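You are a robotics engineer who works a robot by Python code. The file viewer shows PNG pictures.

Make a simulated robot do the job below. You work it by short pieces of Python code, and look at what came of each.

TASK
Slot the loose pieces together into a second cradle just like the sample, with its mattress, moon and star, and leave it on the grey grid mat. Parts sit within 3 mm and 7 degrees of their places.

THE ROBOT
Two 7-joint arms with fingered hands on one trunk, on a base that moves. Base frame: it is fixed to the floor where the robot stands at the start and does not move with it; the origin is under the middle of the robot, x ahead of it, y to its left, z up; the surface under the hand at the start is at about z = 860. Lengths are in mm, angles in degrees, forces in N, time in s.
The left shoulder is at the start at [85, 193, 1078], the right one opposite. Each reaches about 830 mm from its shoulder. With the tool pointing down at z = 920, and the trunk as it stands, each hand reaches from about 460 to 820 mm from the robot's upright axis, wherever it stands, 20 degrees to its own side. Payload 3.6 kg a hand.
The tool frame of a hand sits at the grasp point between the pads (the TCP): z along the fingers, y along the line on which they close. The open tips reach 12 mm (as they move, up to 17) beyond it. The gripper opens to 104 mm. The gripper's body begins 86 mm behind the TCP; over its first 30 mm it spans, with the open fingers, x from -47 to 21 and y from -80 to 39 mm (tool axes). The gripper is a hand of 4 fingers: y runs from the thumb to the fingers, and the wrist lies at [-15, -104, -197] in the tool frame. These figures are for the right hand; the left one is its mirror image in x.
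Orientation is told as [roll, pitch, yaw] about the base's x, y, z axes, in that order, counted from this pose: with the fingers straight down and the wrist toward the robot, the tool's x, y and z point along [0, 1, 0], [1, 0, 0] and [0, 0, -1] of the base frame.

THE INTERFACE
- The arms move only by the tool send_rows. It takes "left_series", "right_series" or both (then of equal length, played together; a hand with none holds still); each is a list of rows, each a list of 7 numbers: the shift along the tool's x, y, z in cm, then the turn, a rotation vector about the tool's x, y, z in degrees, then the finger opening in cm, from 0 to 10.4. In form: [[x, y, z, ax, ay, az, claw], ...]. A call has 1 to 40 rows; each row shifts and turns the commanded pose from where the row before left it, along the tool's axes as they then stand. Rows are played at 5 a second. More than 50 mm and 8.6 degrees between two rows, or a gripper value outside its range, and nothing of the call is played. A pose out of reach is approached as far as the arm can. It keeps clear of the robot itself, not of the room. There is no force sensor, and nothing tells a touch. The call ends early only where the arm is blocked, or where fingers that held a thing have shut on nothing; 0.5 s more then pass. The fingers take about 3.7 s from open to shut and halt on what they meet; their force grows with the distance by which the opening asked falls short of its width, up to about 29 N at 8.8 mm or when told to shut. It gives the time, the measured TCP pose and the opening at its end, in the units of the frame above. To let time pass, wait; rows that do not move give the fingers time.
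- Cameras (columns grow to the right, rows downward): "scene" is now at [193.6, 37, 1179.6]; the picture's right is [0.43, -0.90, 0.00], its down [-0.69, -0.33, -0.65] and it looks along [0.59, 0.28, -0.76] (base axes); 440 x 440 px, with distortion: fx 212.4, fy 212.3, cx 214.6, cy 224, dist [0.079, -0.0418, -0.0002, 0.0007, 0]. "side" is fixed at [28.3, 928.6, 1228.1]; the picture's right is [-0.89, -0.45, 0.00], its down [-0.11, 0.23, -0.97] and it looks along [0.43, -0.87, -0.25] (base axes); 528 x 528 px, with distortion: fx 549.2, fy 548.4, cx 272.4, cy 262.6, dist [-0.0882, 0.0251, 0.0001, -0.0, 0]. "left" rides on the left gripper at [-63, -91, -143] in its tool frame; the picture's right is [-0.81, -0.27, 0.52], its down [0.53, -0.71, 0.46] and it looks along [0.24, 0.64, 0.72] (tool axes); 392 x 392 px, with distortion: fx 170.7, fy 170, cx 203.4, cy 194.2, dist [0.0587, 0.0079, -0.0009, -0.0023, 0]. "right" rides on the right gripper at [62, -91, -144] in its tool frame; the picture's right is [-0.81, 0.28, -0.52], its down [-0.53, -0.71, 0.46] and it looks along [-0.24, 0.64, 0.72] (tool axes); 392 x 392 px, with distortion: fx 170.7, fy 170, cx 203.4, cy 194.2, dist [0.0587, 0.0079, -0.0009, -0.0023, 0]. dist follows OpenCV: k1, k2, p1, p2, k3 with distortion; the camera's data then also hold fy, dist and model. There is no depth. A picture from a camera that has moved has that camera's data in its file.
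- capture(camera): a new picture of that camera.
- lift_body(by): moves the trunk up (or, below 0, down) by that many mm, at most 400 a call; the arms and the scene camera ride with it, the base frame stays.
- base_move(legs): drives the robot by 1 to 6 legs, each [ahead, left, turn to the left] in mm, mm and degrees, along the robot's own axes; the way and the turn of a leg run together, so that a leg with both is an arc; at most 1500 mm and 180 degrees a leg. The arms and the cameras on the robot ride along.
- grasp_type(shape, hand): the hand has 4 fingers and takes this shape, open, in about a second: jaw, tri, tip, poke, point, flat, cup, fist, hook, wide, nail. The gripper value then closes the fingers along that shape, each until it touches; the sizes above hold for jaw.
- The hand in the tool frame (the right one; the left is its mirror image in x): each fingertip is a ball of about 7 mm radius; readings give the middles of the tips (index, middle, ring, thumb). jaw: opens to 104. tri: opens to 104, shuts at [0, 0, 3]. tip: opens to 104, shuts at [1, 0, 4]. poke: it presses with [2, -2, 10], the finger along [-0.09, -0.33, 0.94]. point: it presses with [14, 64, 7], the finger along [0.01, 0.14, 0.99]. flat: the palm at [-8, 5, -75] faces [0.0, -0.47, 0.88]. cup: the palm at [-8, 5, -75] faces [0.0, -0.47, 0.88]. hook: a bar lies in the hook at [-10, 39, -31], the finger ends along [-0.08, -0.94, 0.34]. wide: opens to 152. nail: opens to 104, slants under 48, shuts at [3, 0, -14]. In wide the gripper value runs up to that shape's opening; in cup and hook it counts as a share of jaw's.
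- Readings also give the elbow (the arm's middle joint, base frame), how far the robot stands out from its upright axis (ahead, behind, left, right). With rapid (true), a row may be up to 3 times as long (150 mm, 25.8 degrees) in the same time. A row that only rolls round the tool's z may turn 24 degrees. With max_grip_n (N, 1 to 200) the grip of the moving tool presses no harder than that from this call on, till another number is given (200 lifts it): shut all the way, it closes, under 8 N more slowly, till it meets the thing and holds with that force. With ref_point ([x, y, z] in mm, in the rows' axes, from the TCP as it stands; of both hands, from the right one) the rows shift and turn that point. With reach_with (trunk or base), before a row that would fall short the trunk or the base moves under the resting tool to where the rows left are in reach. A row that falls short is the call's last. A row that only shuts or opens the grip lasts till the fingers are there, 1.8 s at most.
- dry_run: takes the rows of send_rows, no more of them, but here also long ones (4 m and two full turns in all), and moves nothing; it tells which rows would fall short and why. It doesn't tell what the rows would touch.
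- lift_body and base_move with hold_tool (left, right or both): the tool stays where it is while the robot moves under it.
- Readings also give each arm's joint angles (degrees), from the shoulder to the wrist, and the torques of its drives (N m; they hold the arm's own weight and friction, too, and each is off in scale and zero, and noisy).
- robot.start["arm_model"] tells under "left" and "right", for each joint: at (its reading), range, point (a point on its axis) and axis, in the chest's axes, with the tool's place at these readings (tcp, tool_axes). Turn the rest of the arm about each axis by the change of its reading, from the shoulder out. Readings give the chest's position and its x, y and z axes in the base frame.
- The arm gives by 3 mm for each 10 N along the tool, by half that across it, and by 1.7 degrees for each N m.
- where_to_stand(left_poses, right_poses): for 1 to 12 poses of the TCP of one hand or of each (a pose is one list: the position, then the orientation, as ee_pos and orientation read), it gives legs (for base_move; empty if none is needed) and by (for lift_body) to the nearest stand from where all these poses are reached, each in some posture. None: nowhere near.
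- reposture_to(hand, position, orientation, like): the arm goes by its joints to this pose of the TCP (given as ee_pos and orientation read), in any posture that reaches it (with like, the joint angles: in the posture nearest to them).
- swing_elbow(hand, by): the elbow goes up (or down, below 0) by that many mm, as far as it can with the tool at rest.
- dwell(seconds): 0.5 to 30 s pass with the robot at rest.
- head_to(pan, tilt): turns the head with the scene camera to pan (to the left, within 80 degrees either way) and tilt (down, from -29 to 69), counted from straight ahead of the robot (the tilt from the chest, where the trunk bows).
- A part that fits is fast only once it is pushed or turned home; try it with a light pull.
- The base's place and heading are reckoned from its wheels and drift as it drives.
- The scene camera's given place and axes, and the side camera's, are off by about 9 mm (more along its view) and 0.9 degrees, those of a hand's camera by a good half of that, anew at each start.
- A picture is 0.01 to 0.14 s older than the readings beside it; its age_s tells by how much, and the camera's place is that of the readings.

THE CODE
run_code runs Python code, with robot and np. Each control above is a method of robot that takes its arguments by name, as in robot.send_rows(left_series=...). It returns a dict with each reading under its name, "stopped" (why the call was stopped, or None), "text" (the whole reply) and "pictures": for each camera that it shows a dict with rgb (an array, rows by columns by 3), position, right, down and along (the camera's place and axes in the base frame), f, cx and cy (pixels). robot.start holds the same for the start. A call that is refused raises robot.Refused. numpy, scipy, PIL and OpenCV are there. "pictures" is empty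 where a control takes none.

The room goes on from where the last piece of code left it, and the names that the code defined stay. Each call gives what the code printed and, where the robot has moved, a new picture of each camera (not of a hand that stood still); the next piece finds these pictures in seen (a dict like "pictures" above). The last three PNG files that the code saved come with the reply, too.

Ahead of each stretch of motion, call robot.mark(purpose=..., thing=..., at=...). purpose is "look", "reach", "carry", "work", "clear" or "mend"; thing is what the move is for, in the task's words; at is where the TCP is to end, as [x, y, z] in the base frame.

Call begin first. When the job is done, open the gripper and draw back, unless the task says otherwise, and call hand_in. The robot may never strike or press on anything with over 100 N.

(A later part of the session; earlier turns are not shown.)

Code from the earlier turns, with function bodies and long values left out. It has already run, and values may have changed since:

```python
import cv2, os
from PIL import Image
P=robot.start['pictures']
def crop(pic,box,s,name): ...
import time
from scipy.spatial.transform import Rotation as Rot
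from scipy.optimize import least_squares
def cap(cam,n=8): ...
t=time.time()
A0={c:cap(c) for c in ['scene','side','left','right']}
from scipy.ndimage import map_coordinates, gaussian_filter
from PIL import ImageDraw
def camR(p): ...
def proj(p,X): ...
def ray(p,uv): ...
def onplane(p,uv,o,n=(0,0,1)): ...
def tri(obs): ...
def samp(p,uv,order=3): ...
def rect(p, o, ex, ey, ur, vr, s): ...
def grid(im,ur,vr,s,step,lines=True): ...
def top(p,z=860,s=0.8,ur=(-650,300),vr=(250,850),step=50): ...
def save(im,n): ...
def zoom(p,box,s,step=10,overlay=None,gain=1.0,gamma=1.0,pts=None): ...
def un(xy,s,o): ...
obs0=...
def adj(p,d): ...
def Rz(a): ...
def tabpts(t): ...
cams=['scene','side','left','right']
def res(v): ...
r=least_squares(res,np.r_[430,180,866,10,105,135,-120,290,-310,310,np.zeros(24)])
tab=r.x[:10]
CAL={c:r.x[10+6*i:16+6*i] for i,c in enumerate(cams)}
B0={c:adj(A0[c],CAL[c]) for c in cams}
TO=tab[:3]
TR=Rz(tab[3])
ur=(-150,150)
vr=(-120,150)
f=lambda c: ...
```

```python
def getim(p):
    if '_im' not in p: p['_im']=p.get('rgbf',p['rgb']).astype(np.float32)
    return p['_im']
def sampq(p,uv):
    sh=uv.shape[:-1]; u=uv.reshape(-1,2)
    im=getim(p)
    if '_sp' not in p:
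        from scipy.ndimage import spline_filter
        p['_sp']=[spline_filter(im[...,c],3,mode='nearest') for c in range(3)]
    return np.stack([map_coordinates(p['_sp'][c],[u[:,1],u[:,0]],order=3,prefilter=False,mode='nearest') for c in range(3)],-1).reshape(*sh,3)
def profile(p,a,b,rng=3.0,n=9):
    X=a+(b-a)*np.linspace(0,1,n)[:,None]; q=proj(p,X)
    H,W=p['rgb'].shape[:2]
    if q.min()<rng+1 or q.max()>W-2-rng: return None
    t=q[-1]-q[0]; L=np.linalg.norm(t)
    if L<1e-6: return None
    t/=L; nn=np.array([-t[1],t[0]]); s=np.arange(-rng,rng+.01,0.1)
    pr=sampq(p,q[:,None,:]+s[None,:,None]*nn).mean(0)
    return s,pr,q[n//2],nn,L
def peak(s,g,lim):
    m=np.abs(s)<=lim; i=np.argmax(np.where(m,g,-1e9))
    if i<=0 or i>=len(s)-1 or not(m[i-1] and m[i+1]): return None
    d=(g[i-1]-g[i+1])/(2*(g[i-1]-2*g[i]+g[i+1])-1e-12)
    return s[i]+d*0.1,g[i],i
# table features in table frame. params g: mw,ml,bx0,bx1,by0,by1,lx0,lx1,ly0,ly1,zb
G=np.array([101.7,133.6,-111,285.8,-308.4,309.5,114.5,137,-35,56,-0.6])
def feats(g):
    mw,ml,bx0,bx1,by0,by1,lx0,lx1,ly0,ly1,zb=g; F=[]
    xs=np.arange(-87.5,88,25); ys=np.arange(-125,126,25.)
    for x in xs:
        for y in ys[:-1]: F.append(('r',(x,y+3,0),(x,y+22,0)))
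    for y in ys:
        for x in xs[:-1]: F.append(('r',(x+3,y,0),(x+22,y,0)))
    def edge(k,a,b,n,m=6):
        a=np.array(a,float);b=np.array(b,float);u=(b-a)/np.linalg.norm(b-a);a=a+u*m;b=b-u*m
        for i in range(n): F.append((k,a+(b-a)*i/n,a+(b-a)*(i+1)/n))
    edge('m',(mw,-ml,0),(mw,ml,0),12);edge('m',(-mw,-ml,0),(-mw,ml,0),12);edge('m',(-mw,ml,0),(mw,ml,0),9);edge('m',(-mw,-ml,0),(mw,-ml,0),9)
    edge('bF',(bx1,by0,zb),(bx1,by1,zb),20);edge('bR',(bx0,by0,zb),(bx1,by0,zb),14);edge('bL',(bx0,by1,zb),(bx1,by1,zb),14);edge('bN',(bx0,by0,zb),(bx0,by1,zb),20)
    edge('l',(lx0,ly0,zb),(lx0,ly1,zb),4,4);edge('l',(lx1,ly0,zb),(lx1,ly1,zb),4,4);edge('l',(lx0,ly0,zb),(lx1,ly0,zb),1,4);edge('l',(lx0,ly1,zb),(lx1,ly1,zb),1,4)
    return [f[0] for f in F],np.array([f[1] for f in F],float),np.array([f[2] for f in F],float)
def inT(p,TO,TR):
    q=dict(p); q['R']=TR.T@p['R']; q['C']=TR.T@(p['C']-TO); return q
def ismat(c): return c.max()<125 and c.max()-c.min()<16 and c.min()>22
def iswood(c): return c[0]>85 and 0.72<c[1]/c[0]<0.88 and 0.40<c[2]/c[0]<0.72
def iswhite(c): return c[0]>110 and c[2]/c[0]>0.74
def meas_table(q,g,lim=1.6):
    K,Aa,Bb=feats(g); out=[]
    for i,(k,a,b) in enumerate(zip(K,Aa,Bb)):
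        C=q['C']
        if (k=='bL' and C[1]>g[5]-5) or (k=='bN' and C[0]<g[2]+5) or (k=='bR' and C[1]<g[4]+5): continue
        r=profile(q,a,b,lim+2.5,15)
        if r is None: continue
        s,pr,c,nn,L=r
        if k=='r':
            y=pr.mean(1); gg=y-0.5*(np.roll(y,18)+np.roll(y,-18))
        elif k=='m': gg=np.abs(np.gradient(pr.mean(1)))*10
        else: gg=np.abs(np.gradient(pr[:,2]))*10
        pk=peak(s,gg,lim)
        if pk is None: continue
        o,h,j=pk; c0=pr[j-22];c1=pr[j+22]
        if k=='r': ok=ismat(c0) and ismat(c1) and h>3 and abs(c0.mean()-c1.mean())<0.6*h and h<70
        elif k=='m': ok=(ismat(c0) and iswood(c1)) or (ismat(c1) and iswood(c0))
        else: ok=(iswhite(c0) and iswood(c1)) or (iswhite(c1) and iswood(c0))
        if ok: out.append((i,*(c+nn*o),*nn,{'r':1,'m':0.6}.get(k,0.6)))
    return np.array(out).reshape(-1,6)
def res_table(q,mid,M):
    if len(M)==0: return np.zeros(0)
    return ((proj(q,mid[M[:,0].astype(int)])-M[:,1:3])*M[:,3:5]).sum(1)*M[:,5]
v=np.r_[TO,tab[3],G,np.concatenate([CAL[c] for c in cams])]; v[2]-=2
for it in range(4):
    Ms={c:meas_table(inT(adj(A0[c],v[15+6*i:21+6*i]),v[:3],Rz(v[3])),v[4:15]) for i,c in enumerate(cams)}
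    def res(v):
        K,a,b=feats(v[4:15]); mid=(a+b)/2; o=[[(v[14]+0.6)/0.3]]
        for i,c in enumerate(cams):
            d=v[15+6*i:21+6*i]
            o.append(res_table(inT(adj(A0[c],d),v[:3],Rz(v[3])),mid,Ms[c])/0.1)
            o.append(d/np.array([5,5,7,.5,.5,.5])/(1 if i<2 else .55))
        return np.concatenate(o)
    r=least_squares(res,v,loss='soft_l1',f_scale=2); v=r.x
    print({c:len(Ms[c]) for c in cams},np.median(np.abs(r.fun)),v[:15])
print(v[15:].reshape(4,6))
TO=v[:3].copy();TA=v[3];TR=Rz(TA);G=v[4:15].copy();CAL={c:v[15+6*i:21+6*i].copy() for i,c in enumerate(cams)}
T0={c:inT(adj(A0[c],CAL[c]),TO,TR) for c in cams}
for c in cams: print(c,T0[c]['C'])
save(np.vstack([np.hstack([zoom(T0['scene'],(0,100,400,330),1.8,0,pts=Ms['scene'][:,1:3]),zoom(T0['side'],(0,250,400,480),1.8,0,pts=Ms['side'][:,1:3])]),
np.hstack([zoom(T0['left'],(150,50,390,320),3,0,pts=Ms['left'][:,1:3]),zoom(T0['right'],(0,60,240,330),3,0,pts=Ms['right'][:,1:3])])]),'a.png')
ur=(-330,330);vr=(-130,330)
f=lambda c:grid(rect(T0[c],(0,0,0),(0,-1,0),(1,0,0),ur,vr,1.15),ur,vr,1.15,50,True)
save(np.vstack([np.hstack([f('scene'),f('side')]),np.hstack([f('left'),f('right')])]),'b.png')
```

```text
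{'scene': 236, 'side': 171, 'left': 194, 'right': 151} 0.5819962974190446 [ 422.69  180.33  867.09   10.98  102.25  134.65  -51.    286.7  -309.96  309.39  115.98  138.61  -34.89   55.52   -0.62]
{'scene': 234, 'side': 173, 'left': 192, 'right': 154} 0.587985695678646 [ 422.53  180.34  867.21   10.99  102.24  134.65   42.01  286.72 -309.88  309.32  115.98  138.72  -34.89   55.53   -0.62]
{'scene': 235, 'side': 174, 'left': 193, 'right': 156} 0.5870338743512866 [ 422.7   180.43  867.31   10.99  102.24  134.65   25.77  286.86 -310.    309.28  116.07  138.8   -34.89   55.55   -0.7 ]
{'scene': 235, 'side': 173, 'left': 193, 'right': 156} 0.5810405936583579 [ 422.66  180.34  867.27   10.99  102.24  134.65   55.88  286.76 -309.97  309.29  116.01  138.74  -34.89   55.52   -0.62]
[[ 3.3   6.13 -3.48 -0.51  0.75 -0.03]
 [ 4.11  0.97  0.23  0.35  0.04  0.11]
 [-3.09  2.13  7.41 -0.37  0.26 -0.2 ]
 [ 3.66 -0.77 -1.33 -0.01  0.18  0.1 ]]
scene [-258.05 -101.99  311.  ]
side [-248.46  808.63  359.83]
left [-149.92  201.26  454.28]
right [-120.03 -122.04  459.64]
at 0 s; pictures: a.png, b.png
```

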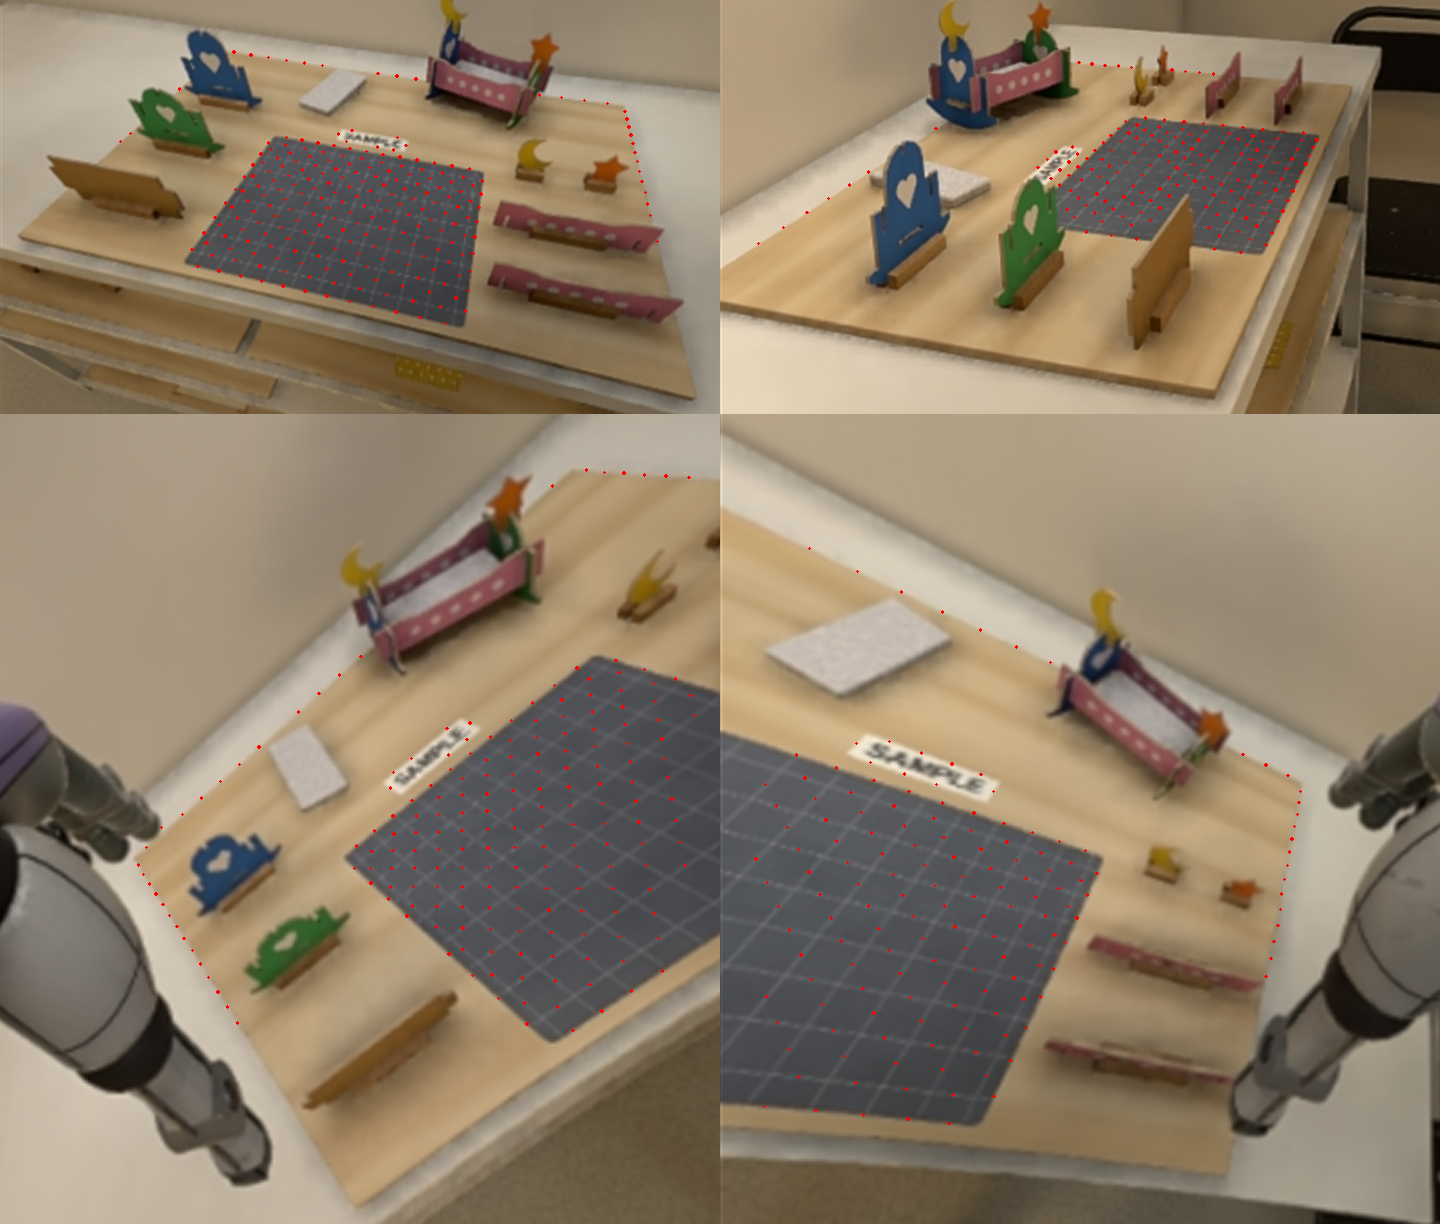

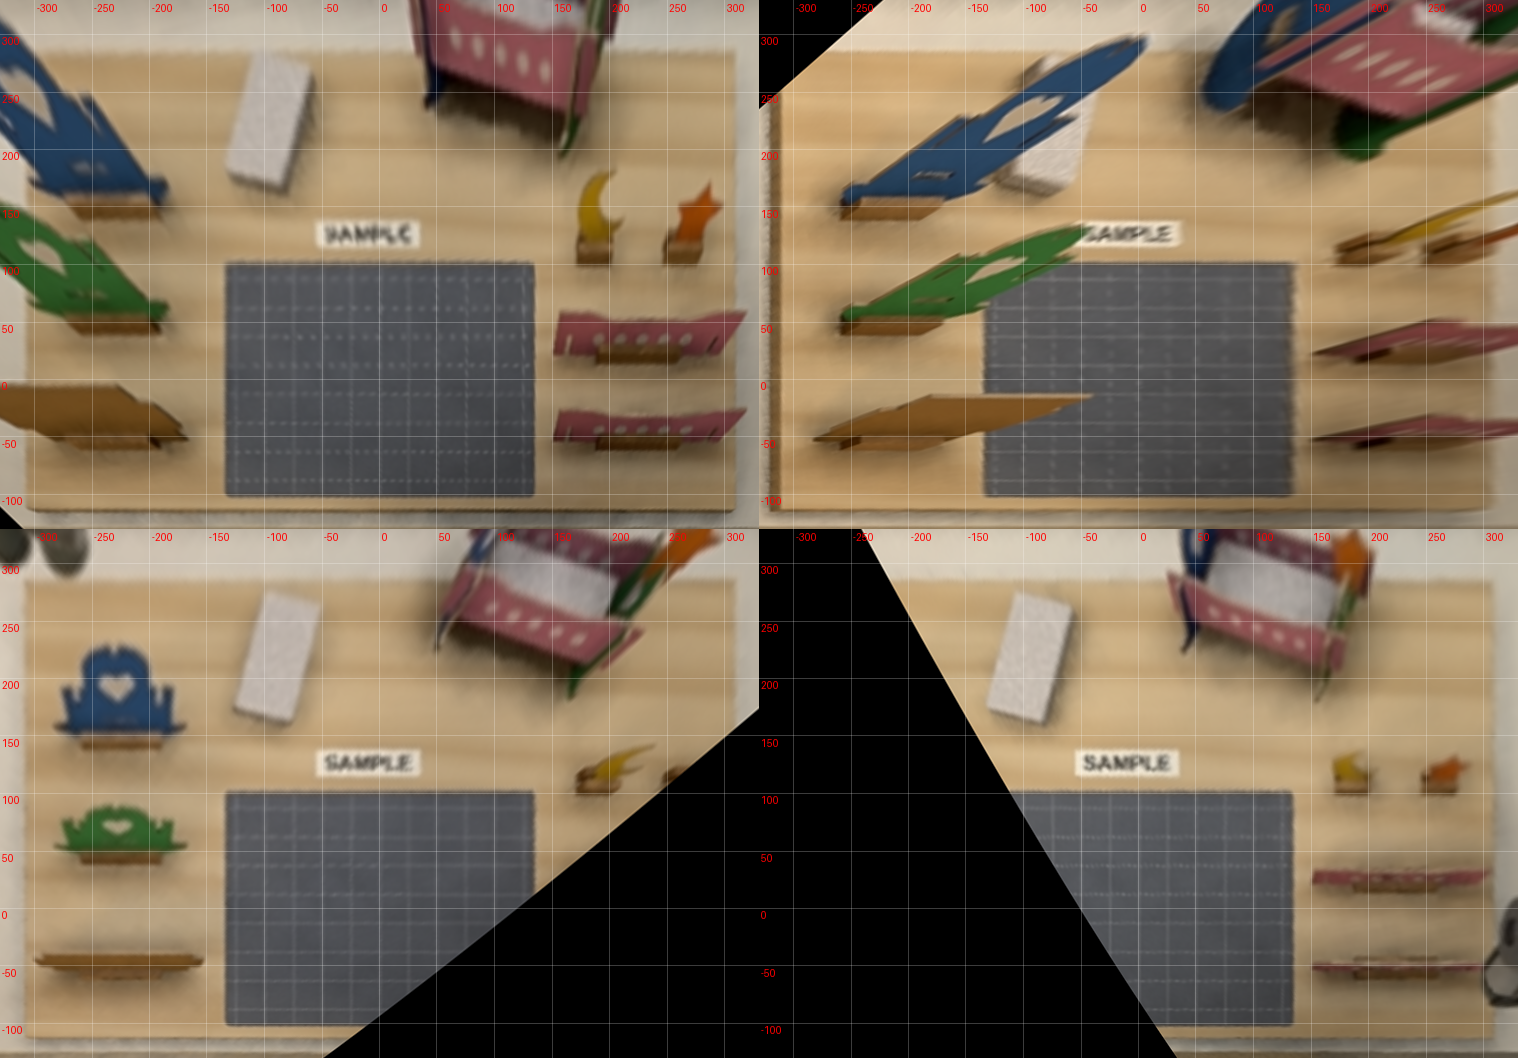

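```python
G[2]=-113.2
def face(c,x,yc,ur,vr,s,gain=1.4,step=10,S=None):
    S=S or T0
    im=rect(S[c],(x,yc,0),(0,-1,0),(0,0,1),ur,vr,s)
    return grid(np.clip(im*gain,0,255).astype(np.uint8),ur,vr,s,step)
ur=(-60,60);vr=(-10,115)
save(np.vstack([np.hstack([face(c,148.5,225,ur,vr,4.2) for c in ['scene','side','left']]),np.hstack([face(c,48.5,225,ur,vr,4.2) for c in ['scene','side','left']])]),'a.png')
ur=(-80,80);vr=(-10,80)
save(np.vstack([np.hstack([face(c,-51.5,225,ur,vr,3.2) for c in ['scene','side','left']]),np.hstack([face(c,23.5,-215,ur,(-10,50),3.2) for c in ['scene','side','right']]),np.hstack([face(c,-51.5,-215,ur,(-10,50),3.2) for c in ['scene','side','right']]),np.hstack([face(c,108.5,-225,ur,(-10,60),3.2) for c in ['scene','side','right']])]),'b.png')
```

```text
at 0 s; pictures: a.png, b.png
```

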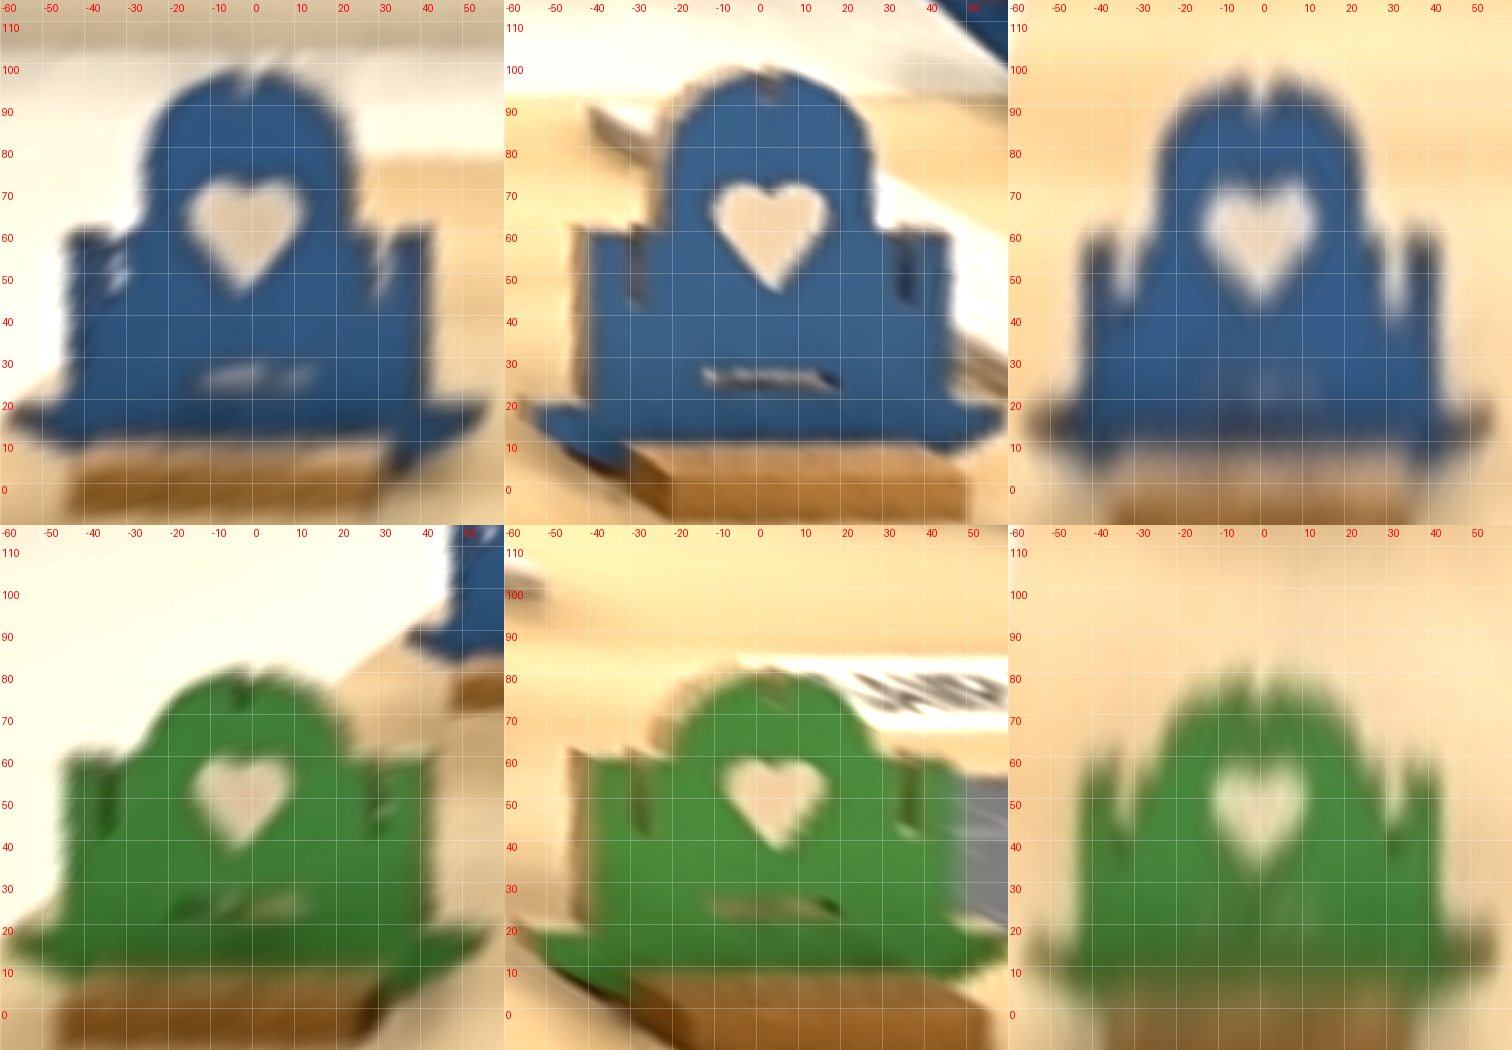

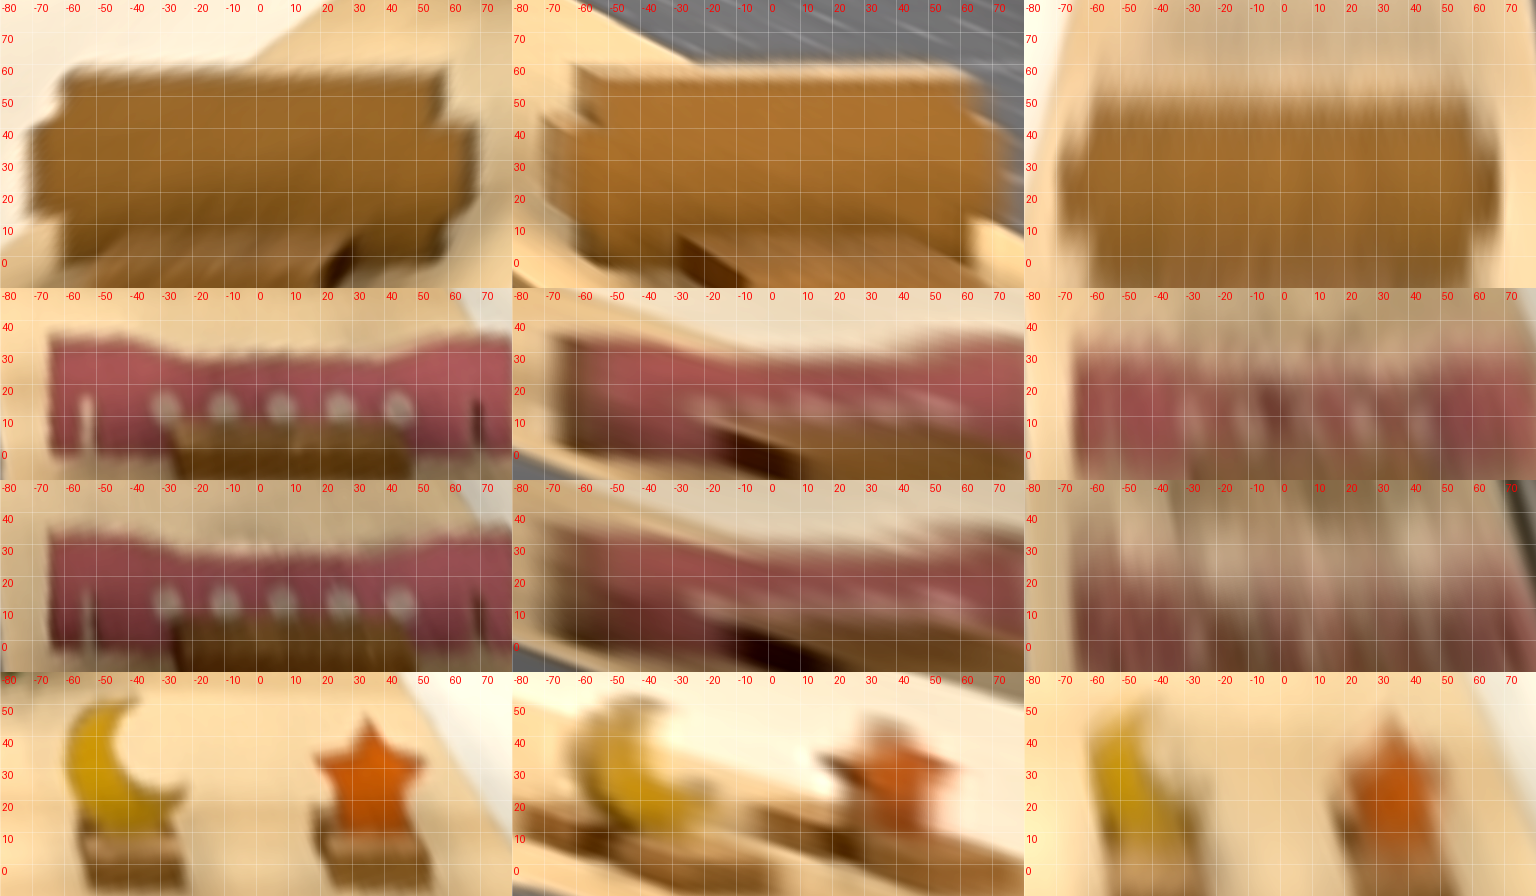

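```python
print(os.cpu_count())
for m in ['matplotlib','numba','torch','shapely','skimage']:
    try: __import__(m); print(m,'ok')
    except Exception as e: print(m,'no')
def lin(im): 
    x=im/255.; return np.where(x<=0.04045,x/12.92,((x+0.055)/1.055)**2.4).astype(np.float32)
def esf(p,a,b,inside):
    X=np.array(a)+np.outer(np.linspace(0,1,2000),np.array(b)-np.array(a)); q=proj(p,X)
    from scipy.spatial import cKDTree
    H,W=p['rgb'].shape[:2]; yy,xx=np.mgrid[:H,:W]; pts=np.c_[xx.ravel(),yy.ravel()]
    d,i=cKDTree(q).query(pts,distance_upper_bound=5); m=(d<5)&(i>0)&(i<1999); pts=pts[m];i=i[m]
    t=q[i+1]-q[i-1];t/=np.linalg.norm(t,axis=1,keepdims=True);n=np.c_[-t[:,1],t[:,0]]
    s=((pts-q[i])*n).sum(1); 
    if (proj(p,np.array([inside],float))[0]-q[1000])@n[len(n)//2]>0: s=-s
    return s,p['rgbf'][pts[:,1],pts[:,0]]
for c,a,b in [('scene',(-60,135,0),(40,135,0)),('side',(102.5,-120,0),(102.5,0,0)),('left',(-60,135,0),(40,135,0)),('right',(102.5,-120,0),(102.5,-40,0))]:
    s,col=esf(T0[c],a,b,(0,0,0))
    for nm,cc in [('srgb',col),('lin',lin(col))]:
        for ch in [0,2]:
            y=cc[:,ch]; lo=y[s<-3.5].mean();hi=y[s>3.5].mean();y=(y-lo)/(hi-lo)
            print(c,nm,ch,np.array([y[np.abs(s-k)<0.2].mean() for k in np.arange(-3.2,3.3,0.4)]))
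save(np.hstack([cv2.resize(A0['side']['rgb'][320:430,75:135],None,fx=9,fy=9,interpolation=cv2.INTER_NEAREST),cv2.resize(A0['scene']['rgb'][110:220,60:150],None,fx=9,fy=9,interpolation=cv2.INTER_NEAREST)]),'a.png')
```

```text
2
matplotlib no
numba no
torch no
shapely no
skimage no
scene srgb 0 [-0.05 -0.08 -0.09 -0.08 -0.09 -0.03  0.07  0.28  0.52  0.76  0.91  0.98  1.03  1.03  1.02  1.01  1.02]
scene srgb 2 [-0.25 -0.42 -0.5  -0.58 -0.82 -0.83 -0.72 -0.2   0.44  1.05  1.38  1.4   1.39  1.26  1.13  1.09  1.06]
scene lin 0 [-0.03 -0.05 -0.05 -0.05 -0.05 -0.02  0.05  0.2   0.42  0.68  0.88  0.98  1.04  1.04  1.03  1.02  1.03]
scene lin 2 [-0.21 -0.34 -0.41 -0.47 -0.64 -0.65 -0.57 -0.16  0.41  1.06  1.43  1.46  1.45  1.3   1.14  1.09  1.06]
side srgb 0 [-0.01  0.01  0.01 -0.    0.01  0.01  0.09  0.23  0.46  0.7   0.83  0.91  0.92  0.95  0.95  0.97  0.98]
side srgb 2 [-0.05  0.01 -0.06 -0.13 -0.26 -0.39 -0.38 -0.18  0.24  0.72  0.88  0.93  0.81  0.82  0.8   0.81  0.89]
side lin 0 [-0.01  0.01  0.   -0.    0.    0.    0.05  0.16  0.34  0.6   0.76  0.87  0.88  0.93  0.93  0.95  0.98]
side lin 2 [-0.04  0.01 -0.05 -0.1  -0.2  -0.29 -0.29 -0.14  0.21  0.68  0.86  0.92  0.78  0.79  0.77  0.78  0.87]
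left srgb 0 [-0.06 -0.07 -0.08 -0.08 -0.07 -0.04  0.07  0.26  0.54  0.8   0.93  1.01  1.    1.02  1.01  1.01  1.01]
left srgb 2 [-0.21 -0.28 -0.35 -0.43 -0.54 -0.59 -0.49 -0.12  0.47  1.09  1.21  1.33  1.15  1.12  1.06  1.    1.06]
left lin 0 [-0.03 -0.04 -0.05 -0.05 -0.04 -0.02  0.05  0.18  0.44  0.74  0.89  1.01  1.    1.03  1.01  1.01  1.02]
left lin 2 [-0.17 -0.22 -0.27 -0.34 -0.41 -0.44 -0.38 -0.1   0.43  1.11  1.25  1.39  1.17  1.14  1.07  1.    1.06]
right srgb 0 [-0.02 -0.01 -0.01 -0.01 -0.    0.03  0.12  0.25  0.44  0.68  0.83  0.88  0.92  0.96  0.96  0.97  0.98]
right srgb 2 [-0.06 -0.05 -0.1  -0.15 -0.21 -0.27 -0.23 -0.05  0.26  0.69  0.9   0.91  0.89  0.92  0.9   0.91  0.92]
right lin 0 [-0.01 -0.01 -0.01 -0.01 -0.    0.02  0.07  0.16  0.32  0.58  0.76  0.83  0.88  0.93  0.94  0.95  0.97]
right lin 2 [-0.04 -0.04 -0.08 -0.11 -0.15 -0.2  -0.17 -0.04  0.22  0.65  0.88  0.89  0.87  0.9   0.88  0.89  0.91]
at 0 s; pictures: a.png
```

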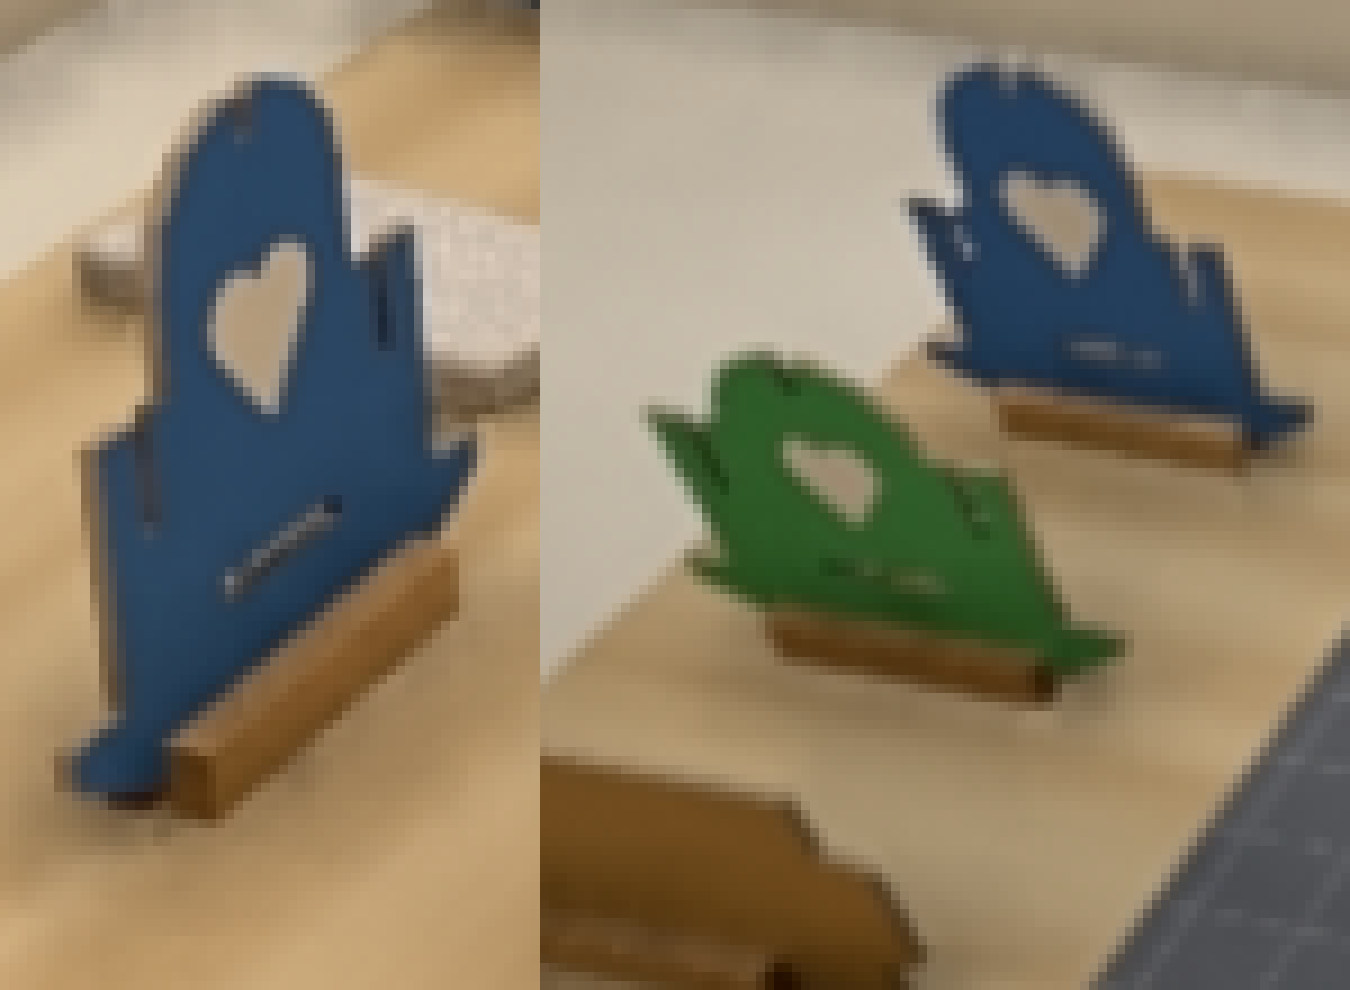

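```python
o={'moontip':[('scene',un((768,64),3,(0,70))),('side',un((312,103),10,(100,240))),('left',un((404,172),5,(190,60)))],
'startop':[('scene',un((915,144),3,(0,70))),('side',un((780,108),10,(100,240))),('left',un((648,55),5,(190,60)))],
'dot1':[('scene',un((750,224),3,(0,70))),('side',un((553,598),10,(100,240))),('left',un((495,313),5,(190,60))),('right',un((622,288),5,(0,100)))],
'dot5':[('scene',un((836,252),3,(0,70))),('side',un((826,506),10,(100,240))),('left',un((631,235),5,(190,60))),('right',un((728,374),5,(0,100)))]}
D={}
for k,l in o.items():
    D[k],e=tri([(T0[c],uv) for c,uv in l]); print(k,D[k],e)
L=D['dot1']-D['dot5'];L[2]=0;L/=np.linalg.norm(L);Wd=np.cross(L,[0,0,1]);cen=(D['dot1']+D['dot5'])/2+Wd*33.5;cen[2]=0
print(L,Wd,cen)
def fr(c,o,ex,ur,vr,s,ey=(0,0,1),S=None,gain=1.3): return grid(np.clip(rect((S or T0)[c],o,ex,ey,ur,vr,s)*gain,0,255).astype(np.uint8),ur,vr,s,10)
save(np.hstack([fr('side',cen+L*63,-Wd,(-65,65),(-10,145),5),fr('scene',cen-Wd*1.5,-L,(-90,90),(-10,145),5)]),'a.png')
save(np.vstack([np.hstack([fr(c,cen-Wd*1.5,-L,(-90,90),(50,145),4) for c in ['side','left']]),np.hstack([fr(c,cen-Wd*33.5,-L,(-90,90),(0,80),4) for c in ['side','scene']])]),'b.png')
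save(np.hstack([fr(c,(215,95,8),(0,-1,0),(-45,45),(-70,70),4,ey=(1,0,0),gain=1) for c in cams]),'c.png')
```

```text
moontip [263.11 -61.92 136.27] [-0.6   0.84 -0.14 -0.26 -0.14 -1.03]
startop [ 221.45 -171.3   112.85] [-0.06 -0.05 -0.18 -0.01  0.25  0.06]
dot1 [223.94 -70.46  40.8 ] [ 0.21 -0.15  0.03  0.17  0.02 -0.11 -0.24 -0.01]
dot5 [ 199.36 -138.6    40.89] [ 0.04  0.02  0.02 -0.    0.12  0.14  0.04 -0.24]
[0.34 0.94 0.  ] [ 0.94 -0.34  0.  ] [ 243.16 -115.9     0.  ]
at 0 s; pictures: a.png, b.png, c.png
```

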